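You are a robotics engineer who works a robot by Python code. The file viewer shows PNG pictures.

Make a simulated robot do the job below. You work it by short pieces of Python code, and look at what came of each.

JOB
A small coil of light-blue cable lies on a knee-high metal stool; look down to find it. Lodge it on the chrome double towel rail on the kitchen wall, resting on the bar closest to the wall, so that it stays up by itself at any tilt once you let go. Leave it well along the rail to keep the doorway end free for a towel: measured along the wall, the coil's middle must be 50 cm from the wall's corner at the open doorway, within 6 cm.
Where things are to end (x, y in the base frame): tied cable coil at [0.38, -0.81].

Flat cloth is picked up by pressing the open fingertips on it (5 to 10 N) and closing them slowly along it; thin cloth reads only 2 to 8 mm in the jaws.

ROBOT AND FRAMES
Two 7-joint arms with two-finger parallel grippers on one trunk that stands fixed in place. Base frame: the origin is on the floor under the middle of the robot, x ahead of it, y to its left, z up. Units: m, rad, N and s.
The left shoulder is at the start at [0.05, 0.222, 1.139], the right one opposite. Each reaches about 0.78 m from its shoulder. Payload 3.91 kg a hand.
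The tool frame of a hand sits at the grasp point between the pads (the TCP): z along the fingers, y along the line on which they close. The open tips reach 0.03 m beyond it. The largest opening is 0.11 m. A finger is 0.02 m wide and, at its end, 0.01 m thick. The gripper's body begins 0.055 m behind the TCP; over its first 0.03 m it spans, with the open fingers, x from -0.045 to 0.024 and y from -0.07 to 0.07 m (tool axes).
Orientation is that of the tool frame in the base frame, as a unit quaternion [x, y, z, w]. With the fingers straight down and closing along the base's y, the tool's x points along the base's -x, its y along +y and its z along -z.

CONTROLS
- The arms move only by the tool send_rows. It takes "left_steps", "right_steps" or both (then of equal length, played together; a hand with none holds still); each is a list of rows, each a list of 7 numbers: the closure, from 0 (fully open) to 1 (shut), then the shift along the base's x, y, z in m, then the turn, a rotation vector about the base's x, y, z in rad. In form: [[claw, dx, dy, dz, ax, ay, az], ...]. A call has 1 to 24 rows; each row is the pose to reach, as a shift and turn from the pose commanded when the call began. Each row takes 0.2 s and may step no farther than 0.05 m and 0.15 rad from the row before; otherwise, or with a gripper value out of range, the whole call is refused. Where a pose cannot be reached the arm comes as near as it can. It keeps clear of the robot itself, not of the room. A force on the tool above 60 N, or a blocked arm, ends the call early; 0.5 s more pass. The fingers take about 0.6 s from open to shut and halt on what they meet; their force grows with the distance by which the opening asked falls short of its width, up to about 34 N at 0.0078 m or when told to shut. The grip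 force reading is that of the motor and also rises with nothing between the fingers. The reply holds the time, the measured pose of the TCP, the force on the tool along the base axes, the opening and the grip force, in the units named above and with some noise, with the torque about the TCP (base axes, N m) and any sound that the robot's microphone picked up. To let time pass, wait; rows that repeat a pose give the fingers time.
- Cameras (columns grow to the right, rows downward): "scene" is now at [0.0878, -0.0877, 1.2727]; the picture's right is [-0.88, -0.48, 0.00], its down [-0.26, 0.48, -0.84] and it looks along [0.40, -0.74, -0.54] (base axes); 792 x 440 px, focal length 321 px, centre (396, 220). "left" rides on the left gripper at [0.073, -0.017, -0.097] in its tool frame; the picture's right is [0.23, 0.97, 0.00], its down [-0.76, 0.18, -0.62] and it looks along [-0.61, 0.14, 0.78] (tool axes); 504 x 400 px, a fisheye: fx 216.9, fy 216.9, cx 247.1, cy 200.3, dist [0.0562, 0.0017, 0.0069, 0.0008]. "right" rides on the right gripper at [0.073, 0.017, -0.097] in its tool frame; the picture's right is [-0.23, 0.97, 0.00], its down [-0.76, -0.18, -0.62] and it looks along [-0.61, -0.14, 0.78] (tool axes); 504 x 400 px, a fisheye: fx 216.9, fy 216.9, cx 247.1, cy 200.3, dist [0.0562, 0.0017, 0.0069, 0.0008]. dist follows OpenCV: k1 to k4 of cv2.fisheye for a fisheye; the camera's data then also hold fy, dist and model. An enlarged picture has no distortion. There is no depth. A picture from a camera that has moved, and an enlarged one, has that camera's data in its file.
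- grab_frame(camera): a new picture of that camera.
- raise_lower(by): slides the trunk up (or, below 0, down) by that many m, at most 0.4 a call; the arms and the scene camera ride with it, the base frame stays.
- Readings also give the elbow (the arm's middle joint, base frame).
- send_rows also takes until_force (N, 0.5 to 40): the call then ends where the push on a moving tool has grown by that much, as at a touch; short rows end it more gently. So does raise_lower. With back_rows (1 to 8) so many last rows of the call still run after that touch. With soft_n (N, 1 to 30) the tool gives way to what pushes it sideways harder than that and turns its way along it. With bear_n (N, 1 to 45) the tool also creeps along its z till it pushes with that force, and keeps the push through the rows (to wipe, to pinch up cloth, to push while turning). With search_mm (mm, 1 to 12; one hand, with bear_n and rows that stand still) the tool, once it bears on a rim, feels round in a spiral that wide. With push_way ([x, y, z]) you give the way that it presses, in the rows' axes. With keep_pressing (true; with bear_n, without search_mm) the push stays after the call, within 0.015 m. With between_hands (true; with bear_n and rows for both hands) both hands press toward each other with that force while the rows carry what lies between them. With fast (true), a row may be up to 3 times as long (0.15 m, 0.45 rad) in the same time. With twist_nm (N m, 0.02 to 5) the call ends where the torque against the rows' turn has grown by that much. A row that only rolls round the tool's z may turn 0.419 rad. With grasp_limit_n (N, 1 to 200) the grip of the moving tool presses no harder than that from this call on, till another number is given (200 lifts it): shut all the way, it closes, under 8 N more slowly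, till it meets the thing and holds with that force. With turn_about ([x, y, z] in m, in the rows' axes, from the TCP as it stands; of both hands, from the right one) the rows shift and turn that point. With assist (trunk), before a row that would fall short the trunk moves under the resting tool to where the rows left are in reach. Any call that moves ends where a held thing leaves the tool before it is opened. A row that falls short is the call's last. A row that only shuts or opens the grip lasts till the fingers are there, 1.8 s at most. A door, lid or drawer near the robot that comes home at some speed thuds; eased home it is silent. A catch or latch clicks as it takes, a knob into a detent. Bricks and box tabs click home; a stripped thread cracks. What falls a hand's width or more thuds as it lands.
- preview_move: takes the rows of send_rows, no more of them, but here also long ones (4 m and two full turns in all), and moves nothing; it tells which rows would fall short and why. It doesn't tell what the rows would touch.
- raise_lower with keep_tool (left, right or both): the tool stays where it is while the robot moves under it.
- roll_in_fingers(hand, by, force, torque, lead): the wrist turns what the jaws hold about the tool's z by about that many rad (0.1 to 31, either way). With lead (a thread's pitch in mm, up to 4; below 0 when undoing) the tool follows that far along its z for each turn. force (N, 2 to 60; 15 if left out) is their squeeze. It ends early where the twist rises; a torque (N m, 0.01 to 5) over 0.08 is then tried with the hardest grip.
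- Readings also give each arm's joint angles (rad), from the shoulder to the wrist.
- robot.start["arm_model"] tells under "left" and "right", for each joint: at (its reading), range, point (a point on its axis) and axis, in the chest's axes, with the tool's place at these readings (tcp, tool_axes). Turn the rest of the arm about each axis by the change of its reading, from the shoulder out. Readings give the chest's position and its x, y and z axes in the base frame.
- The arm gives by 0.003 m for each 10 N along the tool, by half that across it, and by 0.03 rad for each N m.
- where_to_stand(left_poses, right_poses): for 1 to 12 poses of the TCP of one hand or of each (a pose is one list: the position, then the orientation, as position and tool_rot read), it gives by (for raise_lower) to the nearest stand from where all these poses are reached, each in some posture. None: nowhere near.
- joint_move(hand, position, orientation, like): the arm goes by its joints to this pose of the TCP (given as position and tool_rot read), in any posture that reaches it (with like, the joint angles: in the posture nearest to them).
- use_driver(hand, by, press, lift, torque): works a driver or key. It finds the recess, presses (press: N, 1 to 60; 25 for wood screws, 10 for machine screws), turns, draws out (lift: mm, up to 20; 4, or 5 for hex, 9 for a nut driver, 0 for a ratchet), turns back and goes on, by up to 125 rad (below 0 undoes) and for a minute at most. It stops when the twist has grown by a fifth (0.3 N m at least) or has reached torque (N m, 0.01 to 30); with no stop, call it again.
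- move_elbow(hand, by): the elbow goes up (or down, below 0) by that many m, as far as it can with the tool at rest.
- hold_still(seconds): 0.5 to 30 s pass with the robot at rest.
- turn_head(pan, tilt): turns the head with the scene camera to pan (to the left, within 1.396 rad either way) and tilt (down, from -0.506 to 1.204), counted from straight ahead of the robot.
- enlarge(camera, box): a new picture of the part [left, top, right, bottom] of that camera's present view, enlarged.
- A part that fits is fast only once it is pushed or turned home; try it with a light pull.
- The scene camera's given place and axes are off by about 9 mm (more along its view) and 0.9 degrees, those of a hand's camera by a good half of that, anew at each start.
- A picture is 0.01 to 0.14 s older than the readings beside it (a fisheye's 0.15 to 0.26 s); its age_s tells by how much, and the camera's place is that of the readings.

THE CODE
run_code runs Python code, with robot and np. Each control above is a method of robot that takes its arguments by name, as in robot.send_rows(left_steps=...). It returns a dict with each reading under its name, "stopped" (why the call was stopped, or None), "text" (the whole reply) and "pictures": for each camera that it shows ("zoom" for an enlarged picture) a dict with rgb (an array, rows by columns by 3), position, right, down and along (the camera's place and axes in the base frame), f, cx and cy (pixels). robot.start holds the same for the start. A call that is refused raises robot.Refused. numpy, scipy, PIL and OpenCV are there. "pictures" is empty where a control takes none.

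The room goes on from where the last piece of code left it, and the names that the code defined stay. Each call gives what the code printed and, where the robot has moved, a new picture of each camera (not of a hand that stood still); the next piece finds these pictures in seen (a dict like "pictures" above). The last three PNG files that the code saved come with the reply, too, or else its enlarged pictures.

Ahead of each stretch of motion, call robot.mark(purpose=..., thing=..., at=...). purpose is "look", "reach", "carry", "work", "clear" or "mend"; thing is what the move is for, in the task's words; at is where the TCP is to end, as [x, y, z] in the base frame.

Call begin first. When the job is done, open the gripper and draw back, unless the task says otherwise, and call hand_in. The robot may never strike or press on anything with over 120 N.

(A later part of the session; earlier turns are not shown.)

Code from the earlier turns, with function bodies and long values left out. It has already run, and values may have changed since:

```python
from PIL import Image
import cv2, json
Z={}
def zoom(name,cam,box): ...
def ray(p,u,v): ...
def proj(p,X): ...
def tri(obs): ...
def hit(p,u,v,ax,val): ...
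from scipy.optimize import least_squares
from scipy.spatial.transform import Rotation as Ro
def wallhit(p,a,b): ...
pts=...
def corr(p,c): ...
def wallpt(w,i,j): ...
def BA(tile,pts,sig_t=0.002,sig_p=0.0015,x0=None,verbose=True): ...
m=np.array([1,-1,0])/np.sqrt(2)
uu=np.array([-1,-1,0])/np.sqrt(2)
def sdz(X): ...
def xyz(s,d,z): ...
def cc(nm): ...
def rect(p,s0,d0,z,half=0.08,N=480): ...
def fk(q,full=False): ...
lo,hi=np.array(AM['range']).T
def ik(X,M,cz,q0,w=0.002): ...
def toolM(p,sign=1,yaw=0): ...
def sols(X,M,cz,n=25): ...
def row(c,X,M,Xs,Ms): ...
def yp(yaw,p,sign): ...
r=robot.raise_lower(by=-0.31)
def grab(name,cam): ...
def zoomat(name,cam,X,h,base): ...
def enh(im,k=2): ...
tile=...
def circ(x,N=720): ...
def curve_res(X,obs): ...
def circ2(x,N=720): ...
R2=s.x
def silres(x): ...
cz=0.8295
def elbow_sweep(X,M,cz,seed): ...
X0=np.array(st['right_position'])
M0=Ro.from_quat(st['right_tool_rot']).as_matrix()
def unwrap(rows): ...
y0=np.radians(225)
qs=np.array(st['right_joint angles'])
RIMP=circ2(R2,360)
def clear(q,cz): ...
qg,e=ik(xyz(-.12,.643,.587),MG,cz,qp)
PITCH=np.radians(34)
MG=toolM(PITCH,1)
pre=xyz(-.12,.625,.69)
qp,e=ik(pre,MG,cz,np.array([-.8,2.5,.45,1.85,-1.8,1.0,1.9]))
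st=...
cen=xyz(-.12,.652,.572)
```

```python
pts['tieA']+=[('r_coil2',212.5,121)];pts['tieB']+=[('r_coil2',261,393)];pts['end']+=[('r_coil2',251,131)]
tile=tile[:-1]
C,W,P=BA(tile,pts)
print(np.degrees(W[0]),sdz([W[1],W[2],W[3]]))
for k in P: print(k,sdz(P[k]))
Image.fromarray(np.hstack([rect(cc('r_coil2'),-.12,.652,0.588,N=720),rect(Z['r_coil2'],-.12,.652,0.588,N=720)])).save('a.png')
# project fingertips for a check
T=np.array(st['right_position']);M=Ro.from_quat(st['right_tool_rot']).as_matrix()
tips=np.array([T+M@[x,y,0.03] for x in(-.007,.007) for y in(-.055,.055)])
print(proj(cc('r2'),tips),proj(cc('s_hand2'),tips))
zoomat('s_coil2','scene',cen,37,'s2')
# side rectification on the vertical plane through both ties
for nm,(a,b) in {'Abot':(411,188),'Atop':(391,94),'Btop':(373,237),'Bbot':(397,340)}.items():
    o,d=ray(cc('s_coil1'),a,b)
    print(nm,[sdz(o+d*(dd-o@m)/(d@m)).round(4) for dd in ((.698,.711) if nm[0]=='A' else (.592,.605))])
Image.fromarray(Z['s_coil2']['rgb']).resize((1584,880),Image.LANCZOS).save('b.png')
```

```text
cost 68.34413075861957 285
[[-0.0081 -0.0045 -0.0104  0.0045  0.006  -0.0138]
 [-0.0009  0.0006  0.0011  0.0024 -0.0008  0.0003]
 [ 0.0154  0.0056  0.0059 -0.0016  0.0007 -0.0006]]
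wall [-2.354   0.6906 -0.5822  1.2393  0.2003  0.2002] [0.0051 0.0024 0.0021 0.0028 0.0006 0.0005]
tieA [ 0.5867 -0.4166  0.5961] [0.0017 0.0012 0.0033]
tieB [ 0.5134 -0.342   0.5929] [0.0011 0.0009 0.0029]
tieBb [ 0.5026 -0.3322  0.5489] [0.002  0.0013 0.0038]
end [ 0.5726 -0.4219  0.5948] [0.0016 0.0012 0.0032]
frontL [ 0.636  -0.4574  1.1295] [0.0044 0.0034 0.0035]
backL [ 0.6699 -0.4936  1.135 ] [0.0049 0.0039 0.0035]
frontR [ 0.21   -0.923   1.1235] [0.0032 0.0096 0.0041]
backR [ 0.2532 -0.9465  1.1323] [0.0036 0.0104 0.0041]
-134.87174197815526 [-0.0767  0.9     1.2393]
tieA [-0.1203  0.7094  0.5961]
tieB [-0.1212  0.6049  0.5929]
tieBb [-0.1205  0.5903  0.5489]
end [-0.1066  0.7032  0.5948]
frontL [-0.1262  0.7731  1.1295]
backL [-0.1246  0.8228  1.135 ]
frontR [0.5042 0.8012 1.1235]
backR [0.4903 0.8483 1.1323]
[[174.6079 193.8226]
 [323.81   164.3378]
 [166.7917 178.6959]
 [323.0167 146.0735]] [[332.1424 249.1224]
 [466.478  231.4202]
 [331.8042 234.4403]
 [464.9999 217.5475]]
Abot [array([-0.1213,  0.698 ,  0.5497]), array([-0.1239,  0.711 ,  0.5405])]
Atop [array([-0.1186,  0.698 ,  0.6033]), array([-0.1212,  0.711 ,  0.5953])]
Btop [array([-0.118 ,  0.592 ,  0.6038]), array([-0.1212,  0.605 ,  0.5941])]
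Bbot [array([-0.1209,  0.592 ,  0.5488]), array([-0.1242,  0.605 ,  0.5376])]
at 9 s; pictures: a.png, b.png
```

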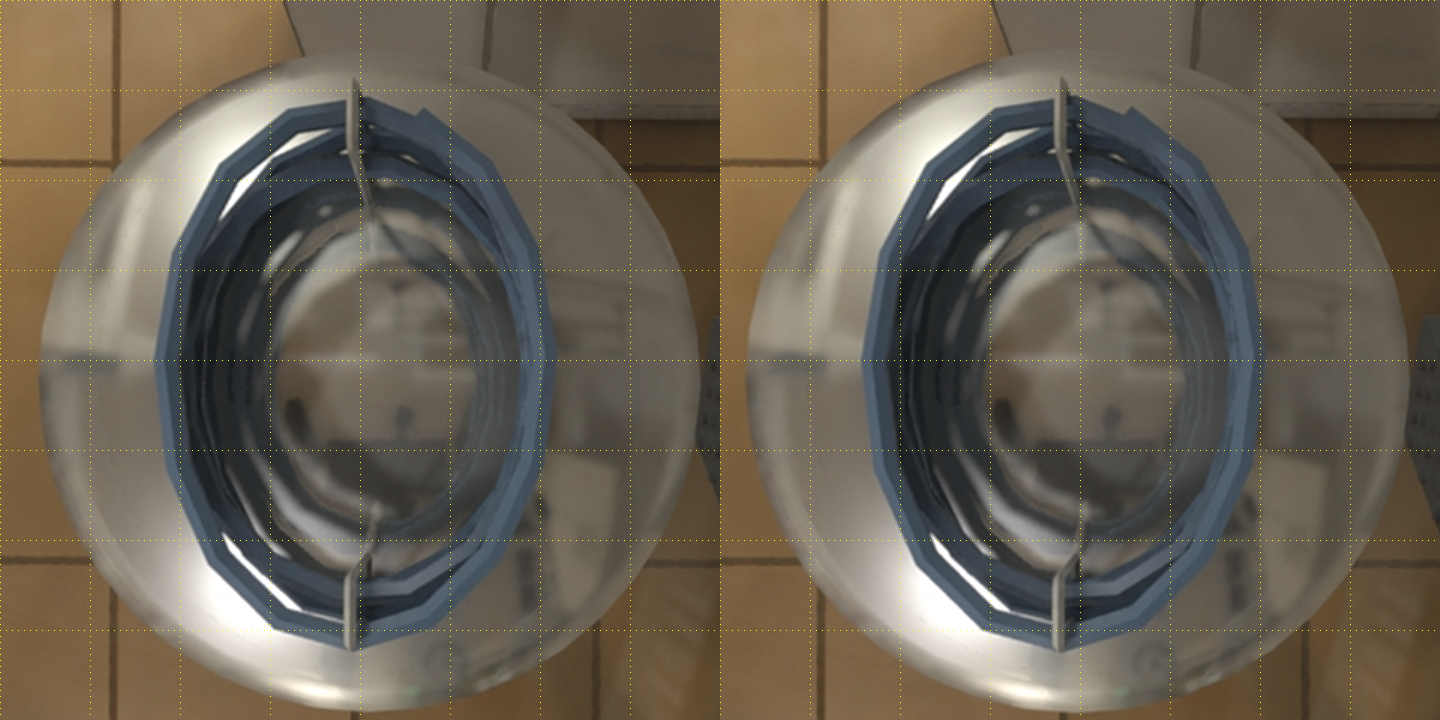

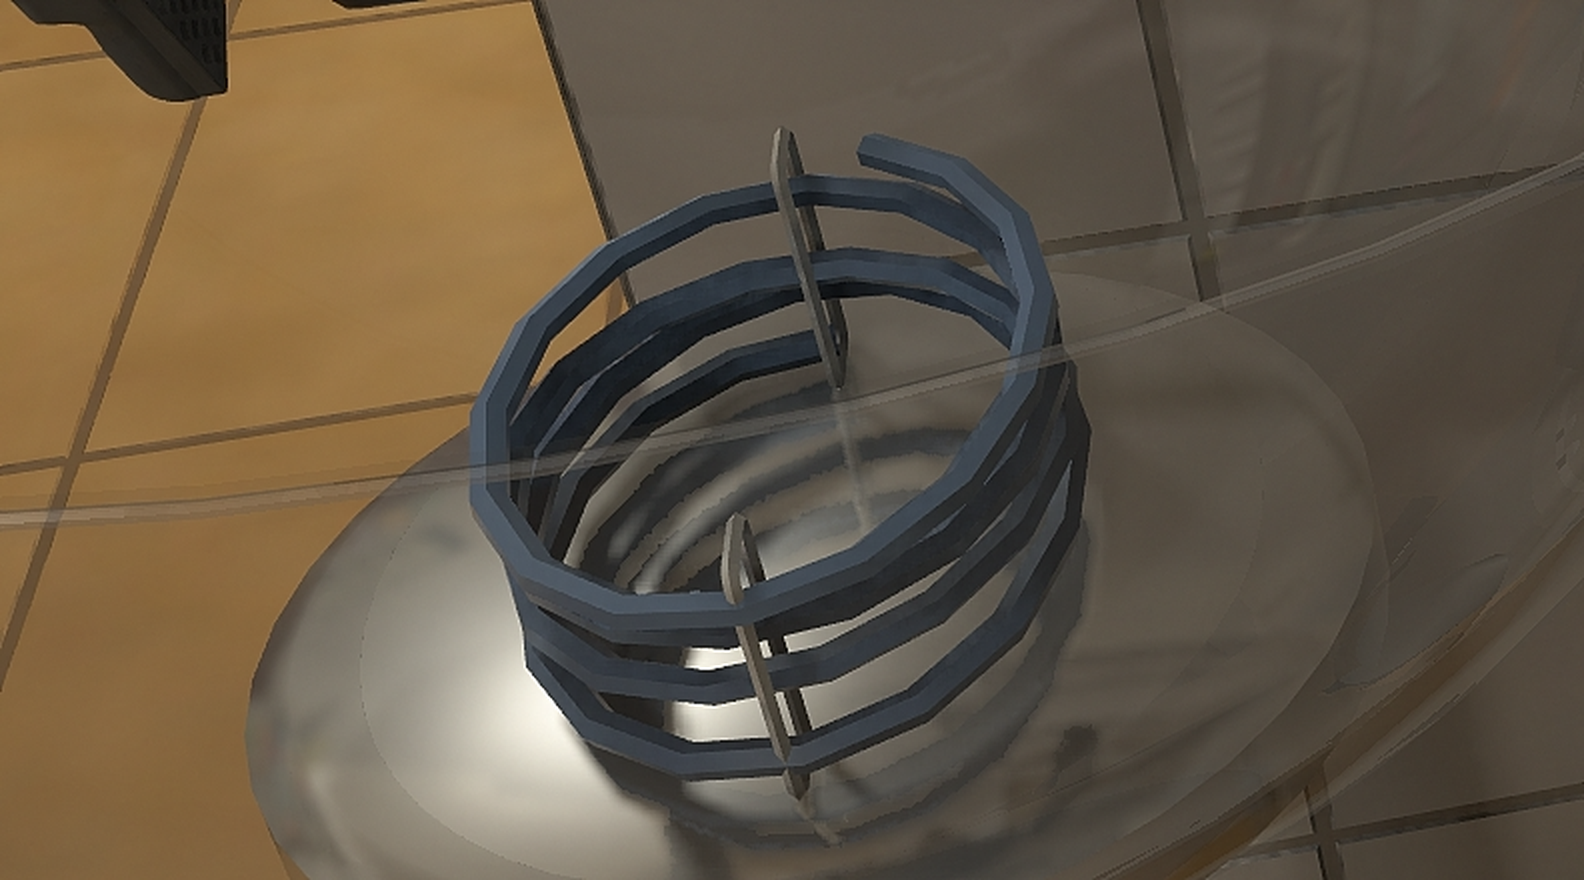

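```python
def ease(n): t=np.linspace(0,1,n+1)[1:];return t*t*(3-2*t)
cmdX=pre.copy();cmdM=MG.copy()
g=xyz(-.1205,.641,.584)
rows=unwrap([row(0,cmdX+(g-cmdX)*t,MG,cmdX,cmdM) for t in ease(10)])
print(robot.preview_move(right_steps=rows)['text'])
robot.mark(purpose='reach',thing='coil of light-blue cable',at=[float(v) for v in g])
st=robot.send_rows(right_steps=rows);print(st['text']);print(sdz(st['right_position']));cmdX=g
grab('s3','scene');zoomat('s_g','scene',cen+[0,0,.04],70,'s3')
```

```text
every row is in reach
time_s: 11.6
left_position: [0.2777, -0.0429, 1.0455]
left_tool_rot: [-0.001, 1.0, -0.001, 0.001]
left_force: [-0.2, -0.4, 0.4]
left_wrist_torque: [0.03, 0.0, -0.02]
left_gripper_width: 0.1101
left_grip_force: 0.1
left_joint angles: [2.705, -0.04, -1.705, 0.983, -0.475, 2.009, -1.932]
left_elbow: [0.1813, 0.1917, 1.0989]
right_position: [0.5395, -0.3666, 0.5834]
right_tool_rot: [0.884, -0.365, 0.272, 0.11]
right_force: [-0.4, 0.1, 0.4]
right_wrist_torque: [-0.04, 0.01, 0.02]
right_gripper_width: 0.1099
right_grip_force: 0.0
right_joint angles: [-1.103, 2.445, 0.536, 1.644, -1.937, 0.913, 1.888]
right_elbow: [0.2654, -0.4018, 0.9216]
right joints allow a turn about the tool's z of: [1.047, -4.887]
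trunk travel left (down, up): [-0.071, 0.411]
chest position: [-0.0005, 0.0001, 0.8292]
chest axes: [[1.0, 0.0, 0.0], [0.0, 1.0, 0.0], [0.0, 0.0, 1.0]]
head pan, tilt: [-1.072, 0.574]
[-0.1223  0.6407  0.5834]
at 12 s; pictures: scene, right, 065_zoom.png
```

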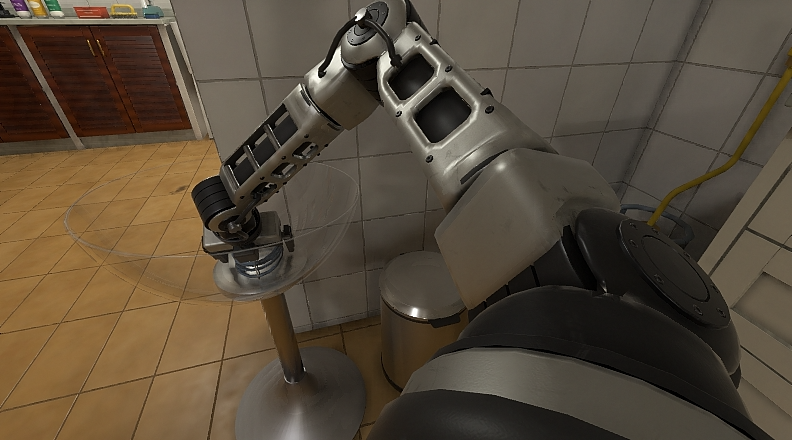

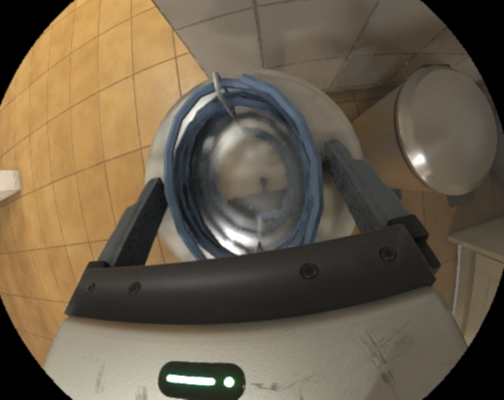

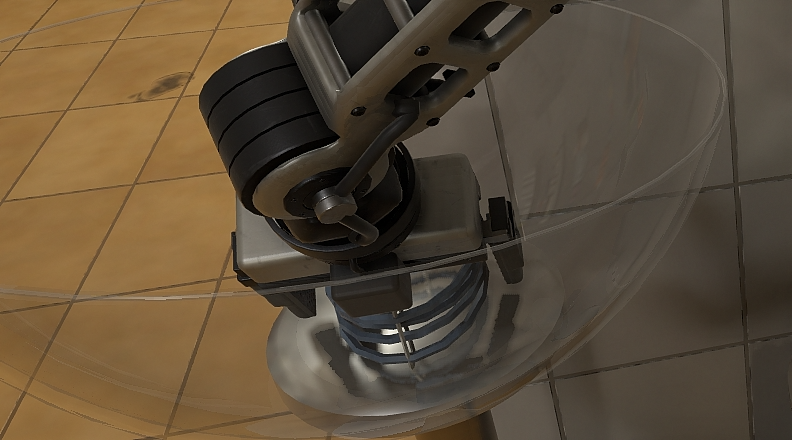

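```python
Z['r3']=seen['right']
robot.mark(purpose='reach',thing='coil of light-blue cable',at=[float(v) for v in g])
st=robot.send_rows(right_steps=[[1,0,0,0,0,0,0]],grasp_limit_n=14)
def show(st):
    print('t',st['time_s'],'stopped',st['stopped'],'sdz',sdz(st['right_position']),'F',st['right_force'],'T',st['right_wrist_torque'],'w',st['right_gripper_width'],'gf',st['right_grip_force'],'q',st['right_joint angles'],'elbow',st['right_elbow'],'chest',st['chest position'])
    print([l for l in st['text'].split('\n') if not l.startswith(('left_','right_','chest','head','time'))])
show(st)
```

```text
t 13.2 stopped None sdz [-0.1221  0.6406  0.5832] F [0.1, 0.1, -0.8] T [-0.05, -0.05, 0.0] w 0.0895 gf 11.5 q [-1.103, 2.445, 0.536, 1.644, -1.939, 0.913, 1.888] elbow [0.2654, -0.4018, 0.9216] chest [-0.0005, 0.0001, 0.8292]
["right joints allow a turn about the tool's z of: [1.047, -4.887]", 'trunk travel left (down, up): [-0.071, 0.411]']
at 13 s; pictures: scene, right
```

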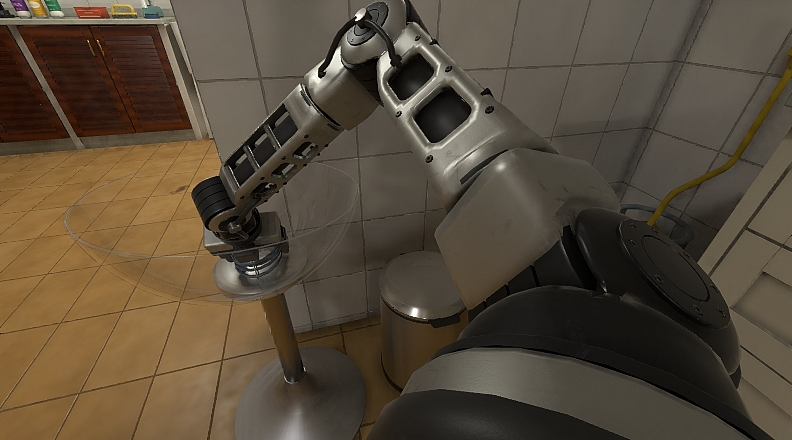

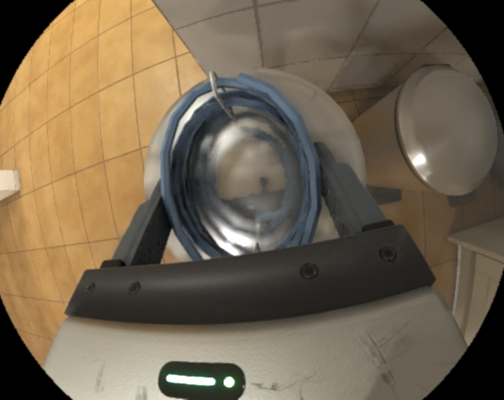

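```python
Z['r4']=seen['right'];gr=st
robot.mark(purpose='carry',thing='coil of light-blue cable',at=[float(v) for v in g+[0,0,.4]])
st=robot.raise_lower(by=0.4);show(st);cmdX=g+[0,0,.4]
grab('s5','scene');grab('r5','right');grab('l5','left')
zoomat('s_rail5','scene',xyz(.17,.81,1.13),37,'s5');zoomat('l_rail5','left',xyz(-.05,.81,1.13),50,'l5');zoomat('s_coil5','scene',cen+[0,0,.42],50,'s5')
```

```text
t 18.5 stopped None sdz [-0.1213  0.6406  0.9815] F [0.0, 0.5, -2.5] T [0.0, -0.01, -0.01] w 0.0894 gf 11.4 q [-1.103, 2.443, 0.536, 1.644, -1.939, 0.913, 1.887] elbow [0.2681, -0.4044, 1.3158] chest [-0.001, -0.0002, 1.2291]
['trunk travel left (down, up): [-0.471, 0.011]']
at 19 s; pictures: scene, right, left, 073_zoom.png, 074_zoom.png, 075_zoom.png
```

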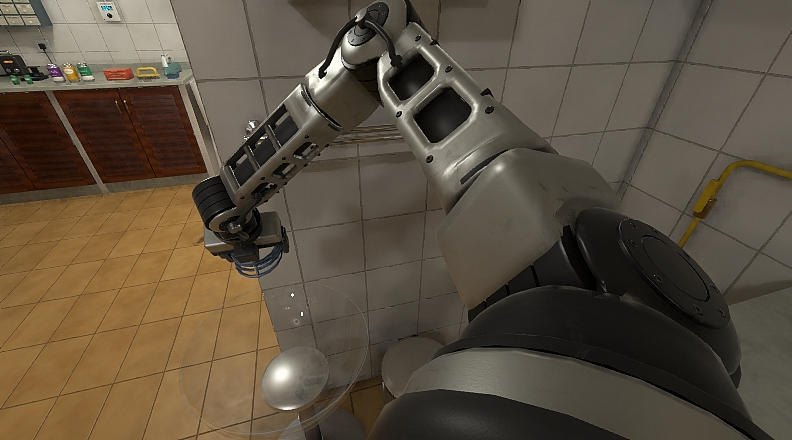

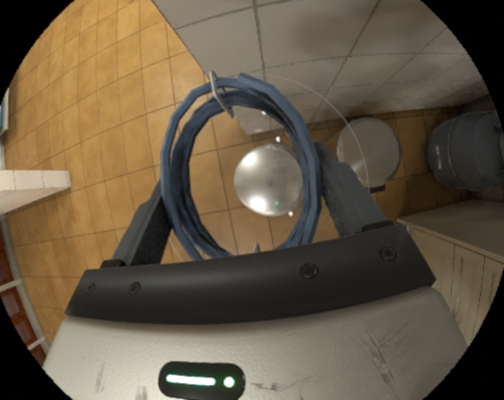

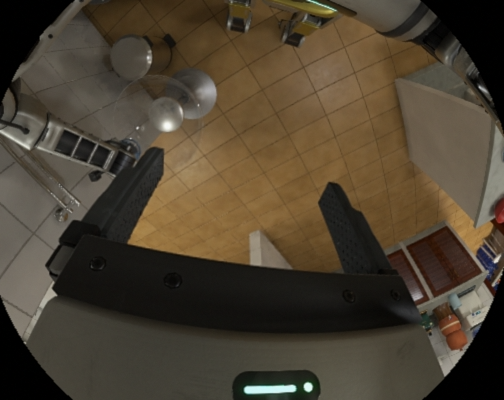

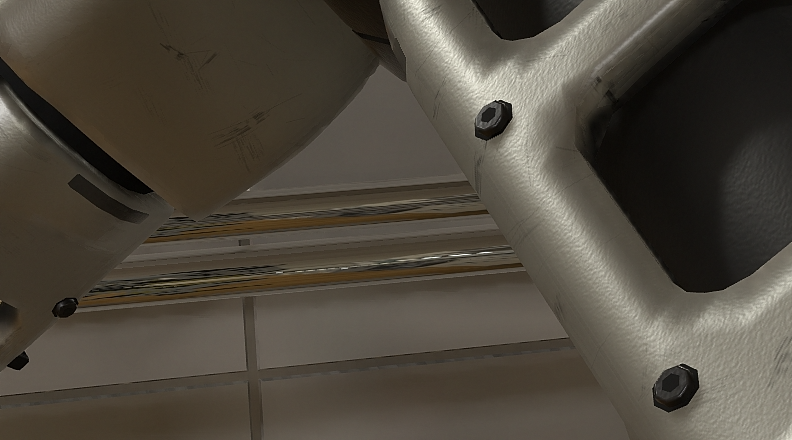

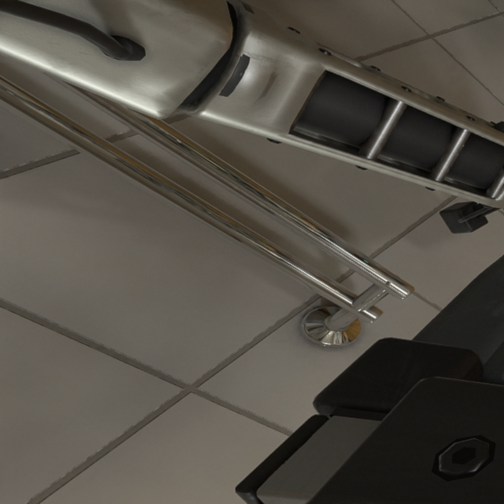

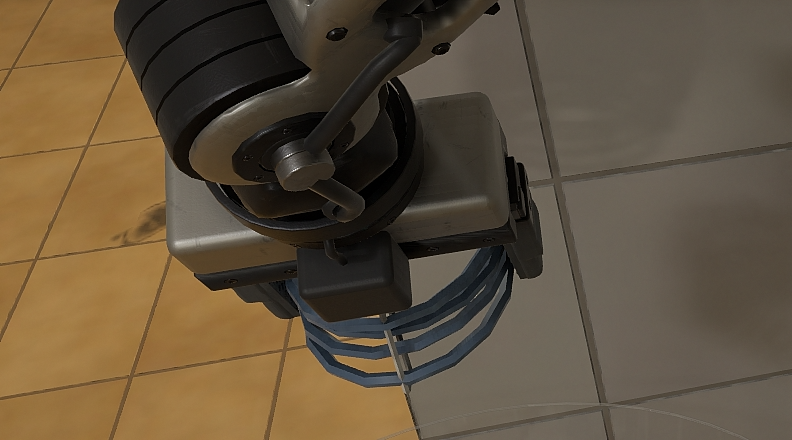

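```python
zoom('s_top','scene',[380,0,560,100]);zoom('l_top','left',[0,200,70,340]);zoom('s_top2','scene',[160,0,380,100])
```

```text
s_top 4.40 times; it has an f, cx and cy of its own {'position': array([ 0.0879, -0.0878,  1.3623]), 'right': array([-0.8782, -0.4783,  0.0001]), 'down': array([-0.2602,  0.4777, -0.8391]), 'along': array([ 0.4013, -0.7369, -0.544 ]), 'f': 1411.2, 'cx': 70.4, 'cy': 968.0, 'age_s': 0.053, 'rgb': (440, 792, 3)}
l_top 1.08 times; it has an f, cx and cy of its own {'position': array([ 0.2041, -0.0601,  1.542 ]), 'right': array([-0.2277,  0.9737, -0.0011]), 'down': array([0.7619, 0.1787, 0.6225]), 'along': array([ 0.6063,  0.1409, -0.7826]), 'f': 234.8, 'cx': 503.3, 'cy': 0.3, 'age_s': 0.222, 'rgb': (504, 504, 3)}
s_top2 3.60 times; it has an f, cx and cy of its own {'position': array([ 0.0879, -0.0878,  1.3623]), 'right': array([-0.8782, -0.4783,  0.0001]), 'down': array([-0.2602,  0.4777, -0.8391]), 'along': array([ 0.4013, -0.7369, -0.544 ]), 'f': 1154.6, 'cx': 849.6, 'cy': 792.0, 'age_s': 0.053, 'rgb': (440, 792, 3)}
at 19 s; pictures: 077_zoom.png, 078_zoom.png, 079_zoom.png
```

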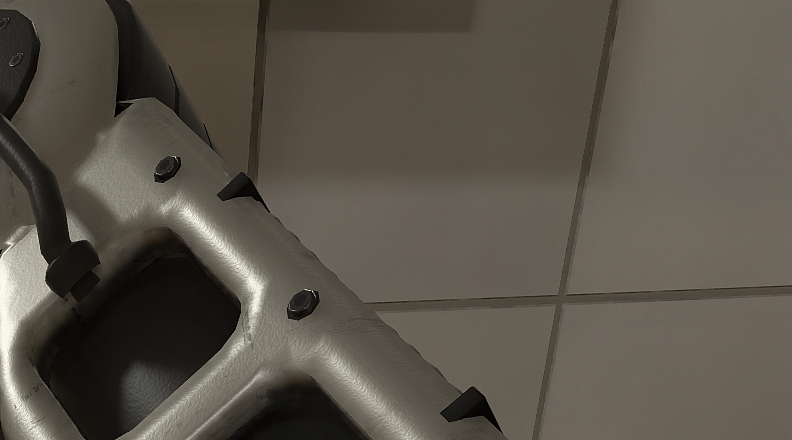

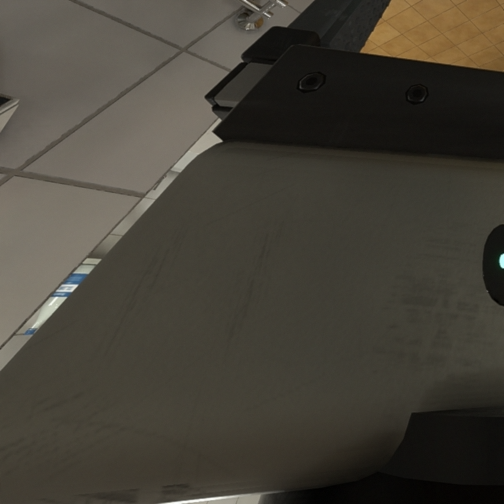

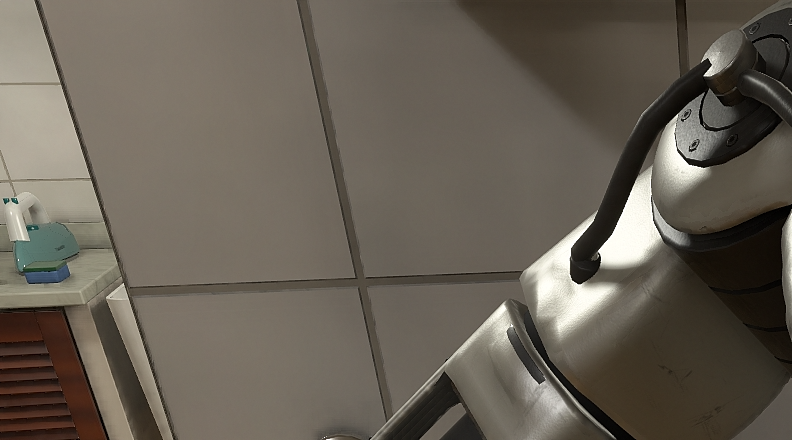

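```python
robot.mark(purpose='look',thing='chrome double towel rail',at=[float(v) for v in cmdX])
st=robot.turn_head(pan=-1.072,tilt=0.15);show(st)
grab('s6','scene');zoom('s_up','scene',[230,40,560,220])
zoom('l_up','left',[0,170,30,280])
```

```text
t 19.8 stopped None sdz [-0.122   0.641   0.9828] F [0.2, -0.1, -0.9] T [0.01, 0.0, -0.01] w 0.0894 gf 11.6 q [-1.103, 2.443, 0.536, 1.644, -1.939, 0.913, 1.887] elbow [0.2681, -0.4044, 1.3158] chest [-0.001, -0.0001, 1.2291]
['trunk travel left (down, up): [-0.471, 0.011]']
s_up 2.40 times; it has an f, cx and cy of its own {'position': array([ 0.0904, -0.0926,  1.4068]), 'right': array([-0.8782, -0.4783,  0.    ]), 'down': array([-0.0708,  0.13  , -0.989 ]), 'along': array([ 0.473 , -0.8685, -0.148 ]), 'f': 769.7, 'cx': 398.4, 'cy': 436.0, 'age_s': 0.036, 'rgb': (440, 792, 3)}
l_up 2.81 times; it has an f, cx and cy of its own {'position': array([ 0.204 , -0.06  ,  1.5423]), 'right': array([-0.2274,  0.9738, -0.0008]), 'down': array([0.762 , 0.1783, 0.6225]), 'along': array([ 0.6063,  0.1409, -0.7826]), 'f': 608.7, 'cx': 1250.1, 'cy': 133.7, 'age_s': 0.206, 'rgb': (504, 504, 3)}
at 20 s; pictures: scene, 082_zoom.png, 083_zoom.png
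```

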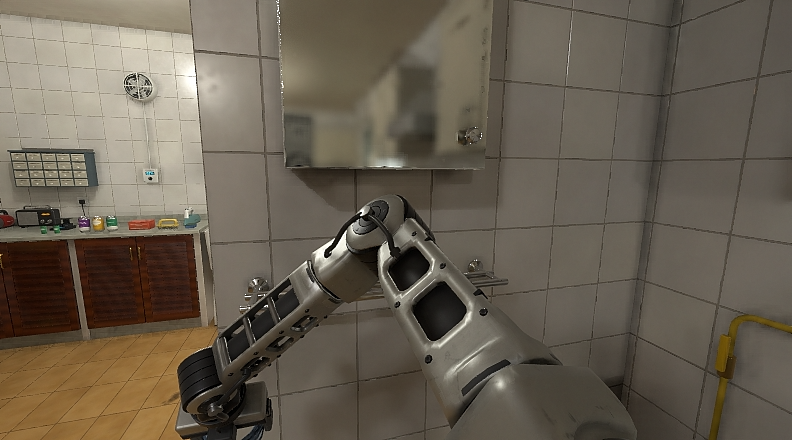

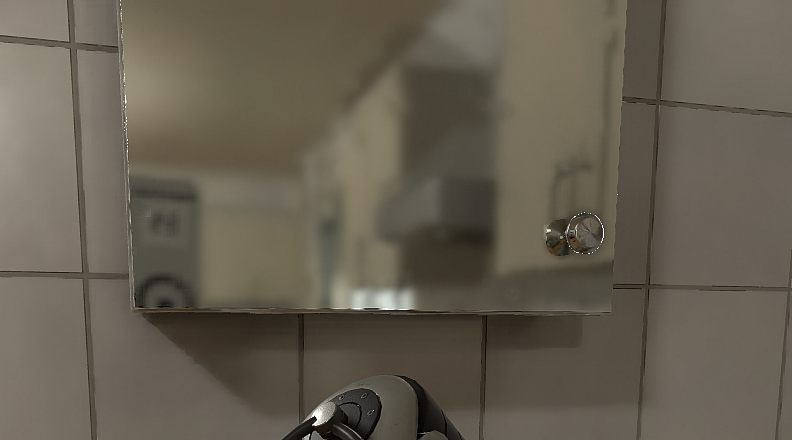

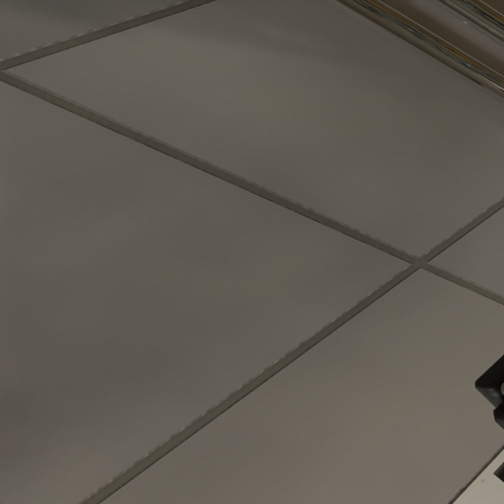

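```python
def at_d(nm,a,b,dd):
    o,d=ray(cc(nm),a,b);return sdz(o+d*(dd-o@m)/(d@m))
def at_s(nm,a,b,ss):
    o,d=ray(cc(nm),a,b);return sdz(o+d*(ss-o@uu)/(d@uu))
print('tiles',at_d('s_up',86,275,.9),at_d('s_up',647,287,.9))
e=at_d('s_top',470,15,.9);print('right end on wall',e,at_d('s_up',555,325,.9))
print('front right corner',at_s('s_up',610,313,e[0]))
print('left',at_d('s_up',140,313,.9),at_d('l_up',476,384,.9),sdz(tri([(cc('s_up'),131,311),(cc('l_up'),476,384)])[0]))
print('knob',at_d('s_up',586,233,.77))
print('wall corner',at_d('s_top2',62,80,.9),at_d('s_top2',126,289,.9),at_d('s_railL',68,412,.9))
pts['frontL']+=[('l_rail5',411,293)];pts['backL']+=[('l_rail5',380,316)]
tile+=[('l_rail5',189,388,0,0),('l_up',419,263,0,0),('s_top2',361,281,0,0),('s_top',562,299,3,0),('s_rail5',252,376,1,1),('s_up',86,275,0,-1),('s_up',647,287,3,-1),('s_coil5',557,180,0,2)]
zoomat('s_railR6','scene',xyz(.49,.83,1.13),37,'s6');zoomat('s_railL6','scene',xyz(-.11,.82,1.13),37,'s6')
Image.fromarray(Z['s_rail5']['rgb'][150:350,150:550]).resize((1600,800),Image.LANCZOS).save('a.png')
Image.fromarray(Z['s_railR6']['rgb']).save('b.png');Image.fromarray(Z['s_railL6']['rgb']).save('c.png')
```

```text
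tiles [-0.0758  0.9     1.4365] [0.5251 0.9    1.4367]
right end on wall [0.4402 0.9    1.3754] [0.4103 0.9    1.3929]
front right corner [0.4402 0.8363 1.4065]
left [-0.0293  0.9     1.4019] [-0.1573  0.9     1.2938] [-0.0757  0.5641  1.4079]
knob [0.3705 0.77   1.4789]
wall corner [-0.2011  0.9     1.3405] [-0.202   0.9     1.2392] [-0.2006  0.9     1.037 ]
at 20 s; pictures: a.png, b.png, c.png
```

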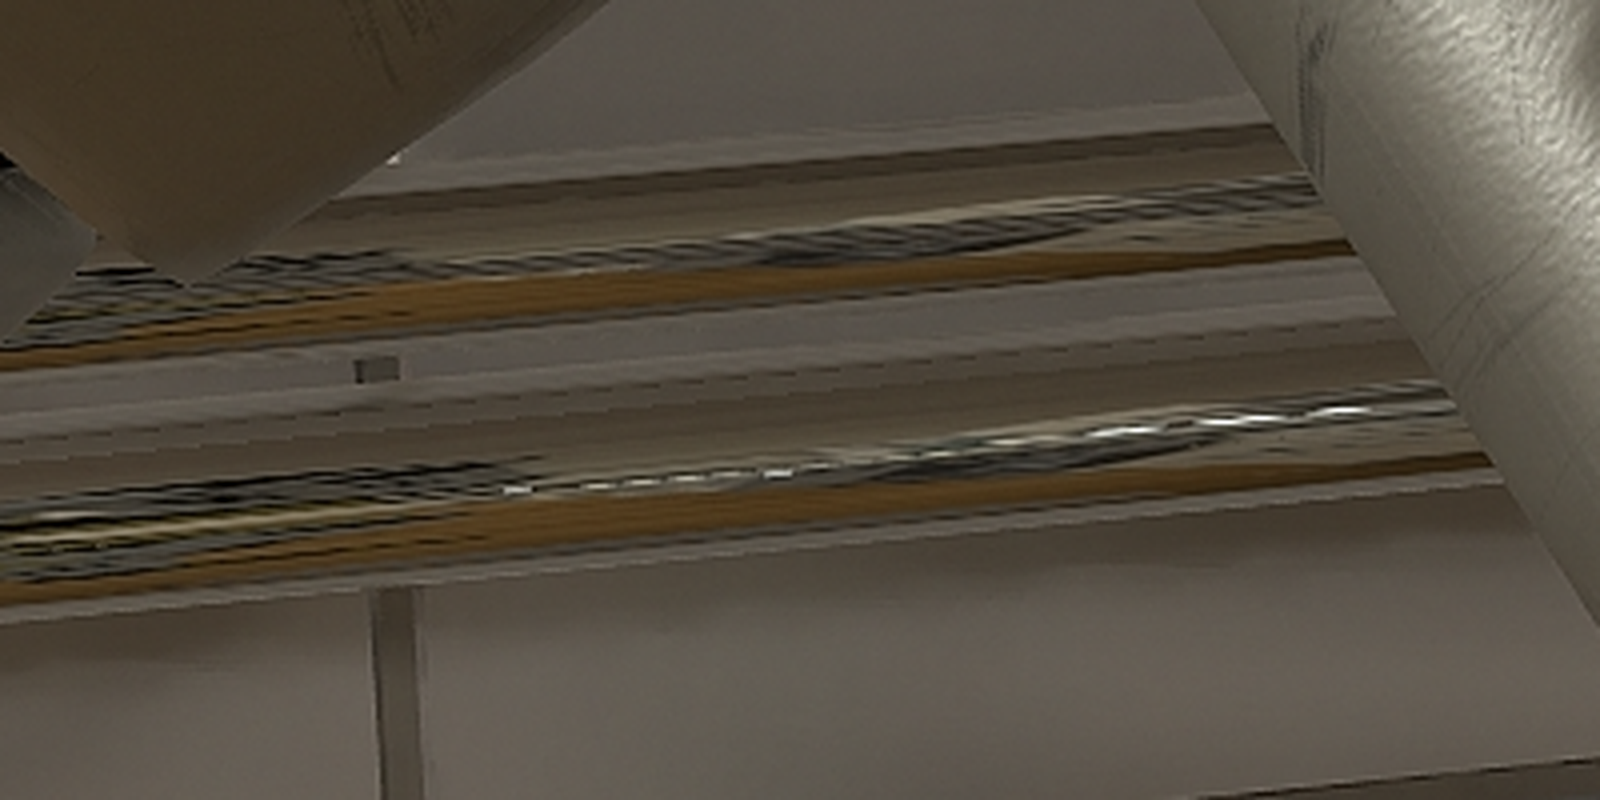

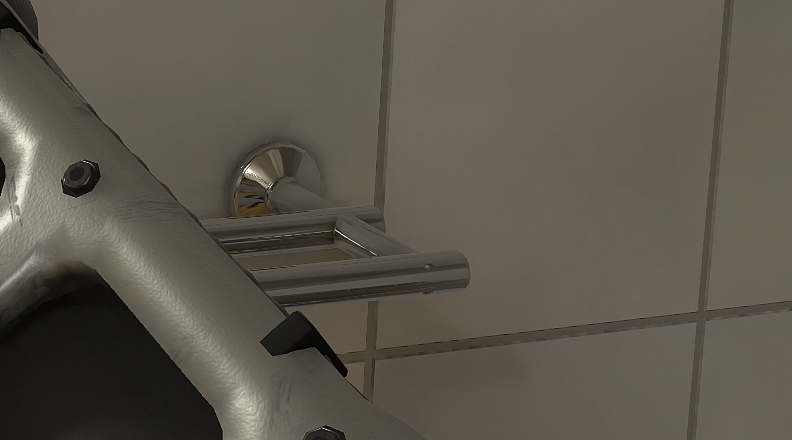

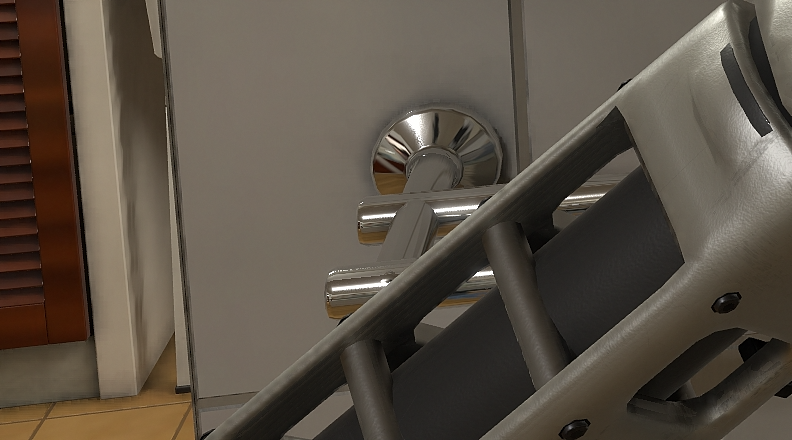

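```python
tile+=[('s_railR6',371,354,3,1),('s_railR6',702,316,4,1)]
pts['frontR']=[('s_railR',597,227),('r_rail',12,165),('s_railR6',463,269)]
pts['frontL']+=[('s_railL6',328,295)];pts['backL']+=[('s_railL6',360,221)]
pts.pop('backR');pts.pop('frontR')
C,W,P=BA(tile,pts,verbose=False);print(C,np.degrees(W[0]),sdz([W[1],W[2],W[3]]))
for k in P: print(k,sdz(P[k]))
edges=[('s_rail5',245,190.7,'b',1),('s_rail5',245,239.2,'b',-1),('s_rail5',245,245.5,'f',1),('s_rail5',248,296.7,'f',-1),('s_rail5',450,174.5,'b',1),('s_rail5',450,277.7,'f',-1),
('s_railL',310,192,'b',1),('s_railL',330,275,'f',-1),('s_railL',758,171,'b',1),('s_railL',764,249,'f',-1),('s_railL',155,238,'f',1),
('s_railR',175,199,'b',1),('s_railR',169,274,'f',-1),('s_railR',510,253,'f',-1),('s_railR',570,208,'f',1),
('s_railR6',365,206,'b',1),('s_railR6',430,252,'f',1),('s_railR6',373,301,'f',-1),('s_railR6',215,219,'b',1),('s_railR6',290,250,'b',-1),
('s_railL6',380,196,'b',1),('s_railL6',370,245,'b',-1),('s_railL6',350,268,'f',1),('s_railL6',335,320,'f',-1)]
def barres(x,edges):
    r=[]
    for nm,a,b,w,sg in edges:
        o,d=ray(cc(nm),a,b);o=sdz(o)[1:];d=sdz(d)[1:];d/=np.linalg.norm(d);nn=np.array([-d[1],d[0]])
        y=x[:3] if w=='b' else x[3:6];r.append((o-y[:2])@nn-sg*y[2])
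    return np.array(r)
s=least_squares(barres,[.835,1.133,.009,.785,1.13,.009],args=(edges,));BAR=s.x;print(BAR,s.fun)
print('corner',at_d('s_top2',126,289,.9),at_d('s_railL6',178,200,.9))
```

```text
[[-0.0092 -0.0016 -0.0085  0.0019  0.0075 -0.0111]
 [ 0.     -0.0003  0.0038  0.0028 -0.0012  0.0039]
 [ 0.0161  0.0052  0.0079 -0.0025  0.0003  0.0024]] -135.08124955191812 [-0.0756  0.9     1.2354]
tieA [-0.1201  0.7092  0.5944]
tieB [-0.1213  0.6054  0.5908]
tieBb [-0.1205  0.5903  0.5476]
end [-0.1065  0.7029  0.593 ]
frontL [-0.1256  0.773   1.1264]
backL [-0.1243  0.8259  1.1308]
[0.8359 1.1267 0.0086 0.7756 1.1254 0.0086] [ 0.0006 -0.0002  0.001   0.0002  0.0006  0.0003 -0.     -0.     -0.0004 -0.0002 -0.0007  0.0001 -0.0001 -0.      0.0005 -0.0002  0.0004  0.0001
  0.0001  0.0007 -0.0007 -0.0006 -0.0012 -0.0003]
corner [-0.2007  0.9     1.2362] [-0.1995  0.9     1.1171]
at 20 s; pictures: none, as the robot has not moved
```

```python
zoom('l_cab','left',[0,215,12,300])
print(at_d('l_top',18,100,.9),sdz(tri([(cc('s_up'),131,311),(cc('l_top'),18,100)])[0]))
def bez(Pt,t):
    Pt=np.array(Pt);t=np.asarray(t)[:,None];return (1-t)**3*Pt[0]+3*t*(1-t)**2*Pt[1]+3*t*t*(1-t)*Pt[2]+t**3*Pt[3]
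path=bez([sdz(cmdX),(-.04,.62,1.17),(.27,.62,1.235),(.30,.80,1.203)],ease(22))
rows=unwrap([row(1,xyz(*p),MG,cmdX,MG) for p in path])
print(np.linalg.norm(np.diff(path,axis=0),axis=1).max(),robot.preview_move(right_steps=rows)['text'])
for p in path[6:]:
    lo_,hi_=np.array([p[1]-.053,p[2]-.038]),np.array([p[1]+.074,p[2]+.015])
    print(p.round(3),[round(np.linalg.norm(np.clip(b,lo_,hi_)-b)-.009,3) for b in (BAR[:2],BAR[3:5])])
for nm in ('l_cab','l_top'):
    im=Z[nm]['rgb'].copy()
    for dd in (.9,.85,.8,.75,.7):
        a,b=proj(cc(nm),xyz(-.031,dd,1.403))[0];print(nm,dd,a,b);cv2.circle(im,(int(a),int(b)),3,(255,0,0),1)
    Image.fromarray(im).save(nm+'.png')
zoom('s_cab','scene',[430,115,520,185]);Image.fromarray(Z['s_cab']['rgb']).save('c.png')
```

```text
l_cab 1.14 times; it has an f, cx and cy of its own {'position': array([ 0.204 , -0.06  ,  1.5423]), 'right': array([-0.2274,  0.9738, -0.0008]), 'down': array([0.762 , 0.1783, 0.6225]), 'along': array([ 0.6063,  0.1409, -0.7826]), 'f': 246.6, 'cx': 528.6, 'cy': -25.0, 'age_s': 0.206, 'rgb': (504, 504, 3)}
[-0.0102  0.9     1.3668] [-0.0293  0.756   1.4017]
0.04130622471627062 every row is in reach
[-0.03   0.632  1.097] [np.float64(0.122), np.float64(0.062)]
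[0.    0.632 1.12 ] [np.float64(0.121), np.float64(0.06)]
[0.035 0.634 1.141] [np.float64(0.119), np.float64(0.058)]
[0.071 0.638 1.159] [np.float64(0.115), np.float64(0.054)]
[0.109 0.645 1.175] [np.float64(0.108), np.float64(0.049)]
[0.145 0.655 1.188] [np.float64(0.101), np.float64(0.044)]
[0.18  0.667 1.198] [np.float64(0.092), np.float64(0.04)]
[0.211 0.682 1.205] [np.float64(0.08), np.float64(0.037)]
[0.237 0.7   1.209] [np.float64(0.068), np.float64(0.037)]
[0.259 0.718 1.211] [np.float64(0.054), np.float64(0.038)]
[0.275 0.738 1.211] [np.float64(0.043), np.float64(0.038)]
[0.286 0.757 1.209] [np.float64(0.036), np.float64(0.037)]
[0.293 0.774 1.207] [np.float64(0.033), np.float64(0.035)]
[0.297 0.788 1.205] [np.float64(0.031), np.float64(0.033)]
[0.299 0.797 1.204] [np.float64(0.03), np.float64(0.031)]
[0.3   0.8   1.203] [np.float64(0.029), np.float64(0.031)]
l_cab 0.9 -1.9366705924578582 115.8575395481981
l_cab 0.85 5.225041936350635 105.23120286508234
l_cab 0.8 13.242342873489406 93.335369472553
l_cab 0.75 22.27829438184267 79.92809256862422
l_cab 0.7 32.540205801716866 64.70177270151876
l_top 0.9 -2.2590096915966456 134.42931507232566
l_top 0.85 4.549248827366682 124.31692023556418
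l_top 0.8 12.171736046615308 112.99514093113355
l_top 0.75 20.76380740547853 100.23322570649187
l_top 0.7 30.523025292957186 85.73773257836093
s_cab 6.29 times; it has an f, cx and cy of its own {'position': array([ 0.0904, -0.0926,  1.4068]), 'right': array([-0.8782, -0.4783,  0.    ]), 'down': array([-0.0708,  0.13  , -0.989 ]), 'along': array([ 0.473 , -0.8685, -0.148 ]), 'f': 2016.0, 'cx': -100.6, 'cy': 660.0, 'age_s': 0.036, 'rgb': (440, 792, 3)}
at 20 s; pictures: scene, l_cab.png, l_top.png, c.png
```

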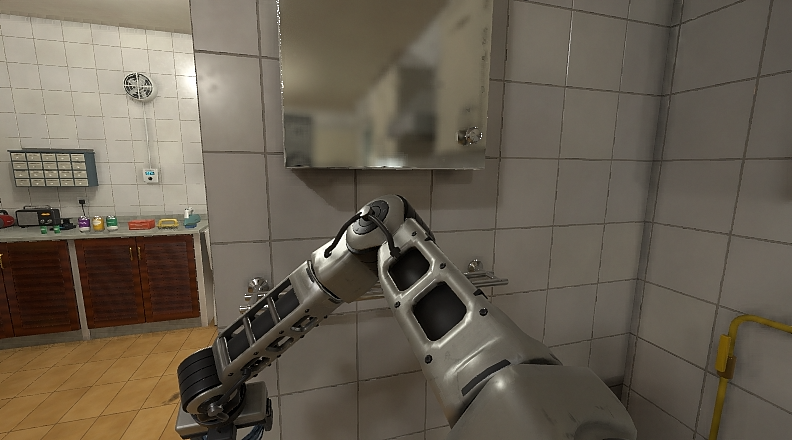

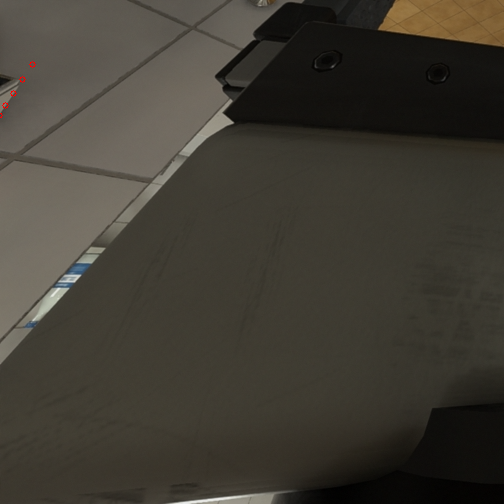

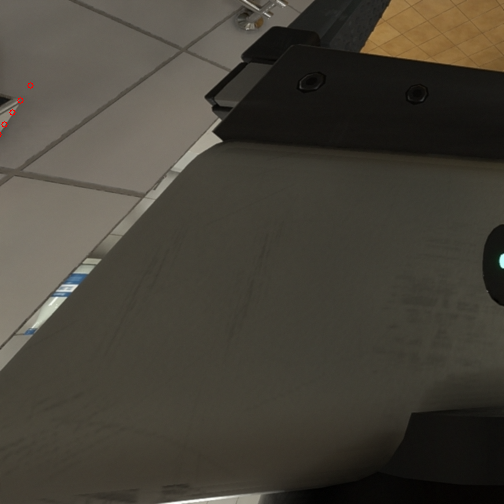

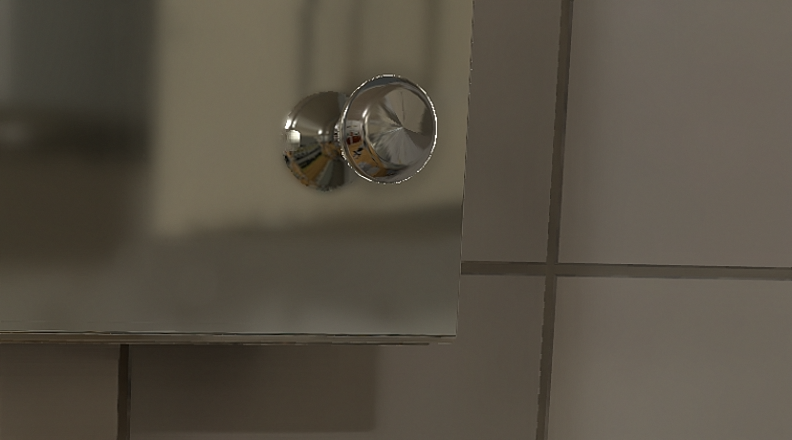

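```python
path=bez([sdz(cmdX),(-.04,.62,1.17),(.27,.62,1.225),(.30,.795,1.194)],ease(22))
rows=unwrap([row(1,xyz(*p),MG,cmdX,MG) for p in path])
print(robot.preview_move(right_steps=rows)['text'])
robot.mark(purpose='carry',thing='coil of light-blue cable',at=[float(v) for v in xyz(.30,.812,1.172)])
st=robot.send_rows(right_steps=rows);show(st);cmdX=xyz(*path[-1])
grab('s7','scene');grab('r7','right');grab('l7','left')
zoom('r_place','right',[110,20,390,290]);zoomat('s_place','scene',xyz(.3,.8,1.27),85,'s7');zoomat('s_place2','scene',xyz(.3,.81,1.16),37,'s7')
```

```text
every row is in reach
t 24.6 stopped None sdz [0.2995 0.7943 1.1923] F [0.0, -0.6, -0.5] T [-0.04, 0.0, 0.01] w 0.0895 gf 11.8 q [-0.11, 1.63, 0.511, 0.941, -1.85, 1.34, 0.134] elbow [0.0681, -0.5189, 1.2567] chest [-0.0011, -0.0002, 1.2289]
["right joints allow a turn about the tool's z of: [2.793, -3.142]", 'trunk travel left (down, up): [-0.471, 0.011]']
r_place 1.25 times; it has an f, cx and cy of its own {'position': array([ 0.3418, -0.7905,  1.315 ]), 'right': array([-0.8233, -0.5537, -0.1248]), 'down': array([-0.5653,  0.8199,  0.0909]), 'along': array([ 0.052 ,  0.1454, -0.988 ]), 'f': 270.1, 'cx': 244.9, 'cy': 348.0, 'age_s': 0.228, 'rgb': (504, 504, 3)}
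at 25 s; pictures: scene, right, 096_zoom.png, 097_zoom.png, 098_zoom.png
```

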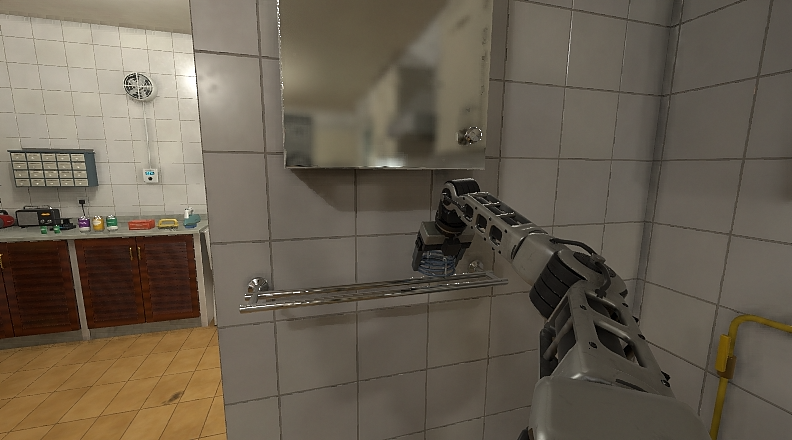

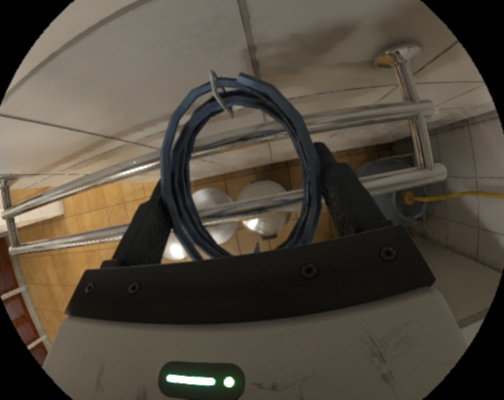

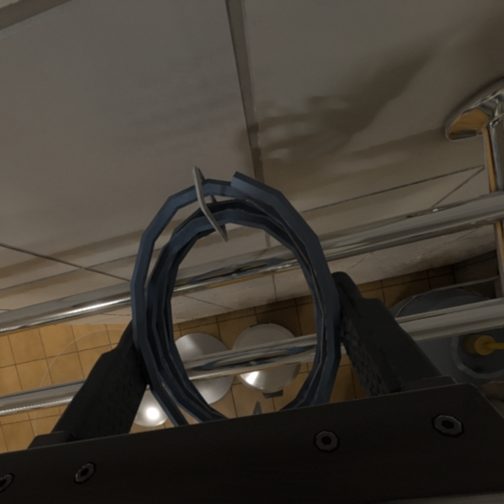

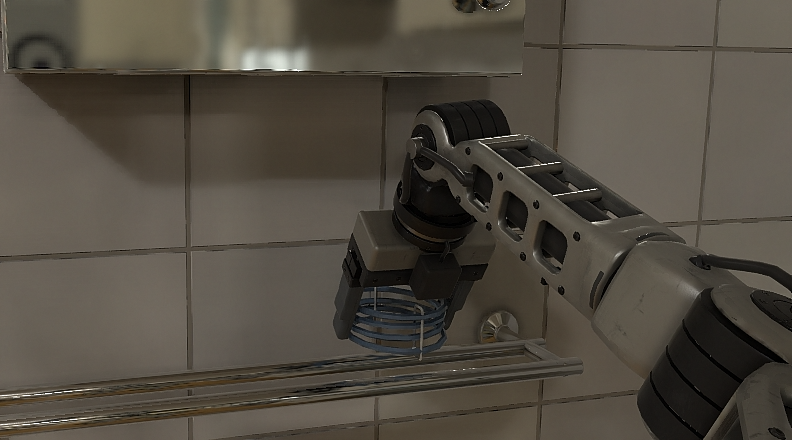

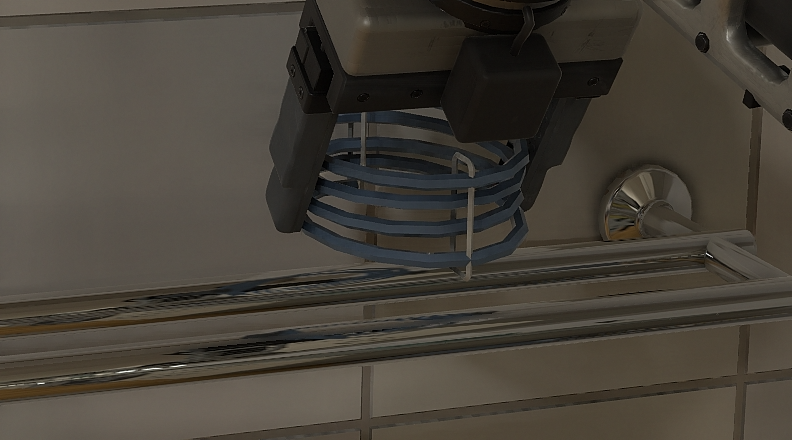

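```python
Image.fromarray(np.hstack([rect(cc('r_place'),.30,.82,1.1265,half=.1,N=700),rect(cc('r_place'),.30,.82,1.197,half=.1,N=700)])).save('a.png')
for a,b in [(110,292),(110,311),(360,229),(360,254),(40,387),(40,408),(420,318),(420,343)]: print(a,b,sdz(hit(cc('r_place'),a,b,2,1.1265)))
print('wall: tile corner',sdz(hit(cc('r_place'),266,210,2,1.035)),sdz(hit(cc('r_place'),440,176,2,1.035)))
print('tieA',sdz(hit(cc('r_place'),196,168,2,1.203)),'tieB bottom',at_s('s_place2',468,279,.2995))
```

```text
110 292 [0.2051 0.8467 1.1265]
110 311 [0.2017 0.8335 1.1265]
360 229 [0.3803 0.8492 1.1265]
360 254 [0.3778 0.834  1.1265]
40 387 [0.1304 0.7886 1.1265]
40 408 [0.1258 0.7724 1.1265]
420 318 [0.407  0.7869 1.1265]
420 343 [0.4047 0.7712 1.1265]
wall: tile corner [0.3276 0.9117 1.035 ] [0.4846 0.9022 1.035 ]
tieA [0.2994 0.8663 1.203 ] tieB bottom [0.2995 0.7428 1.1601]
at 25 s; pictures: a.png
```

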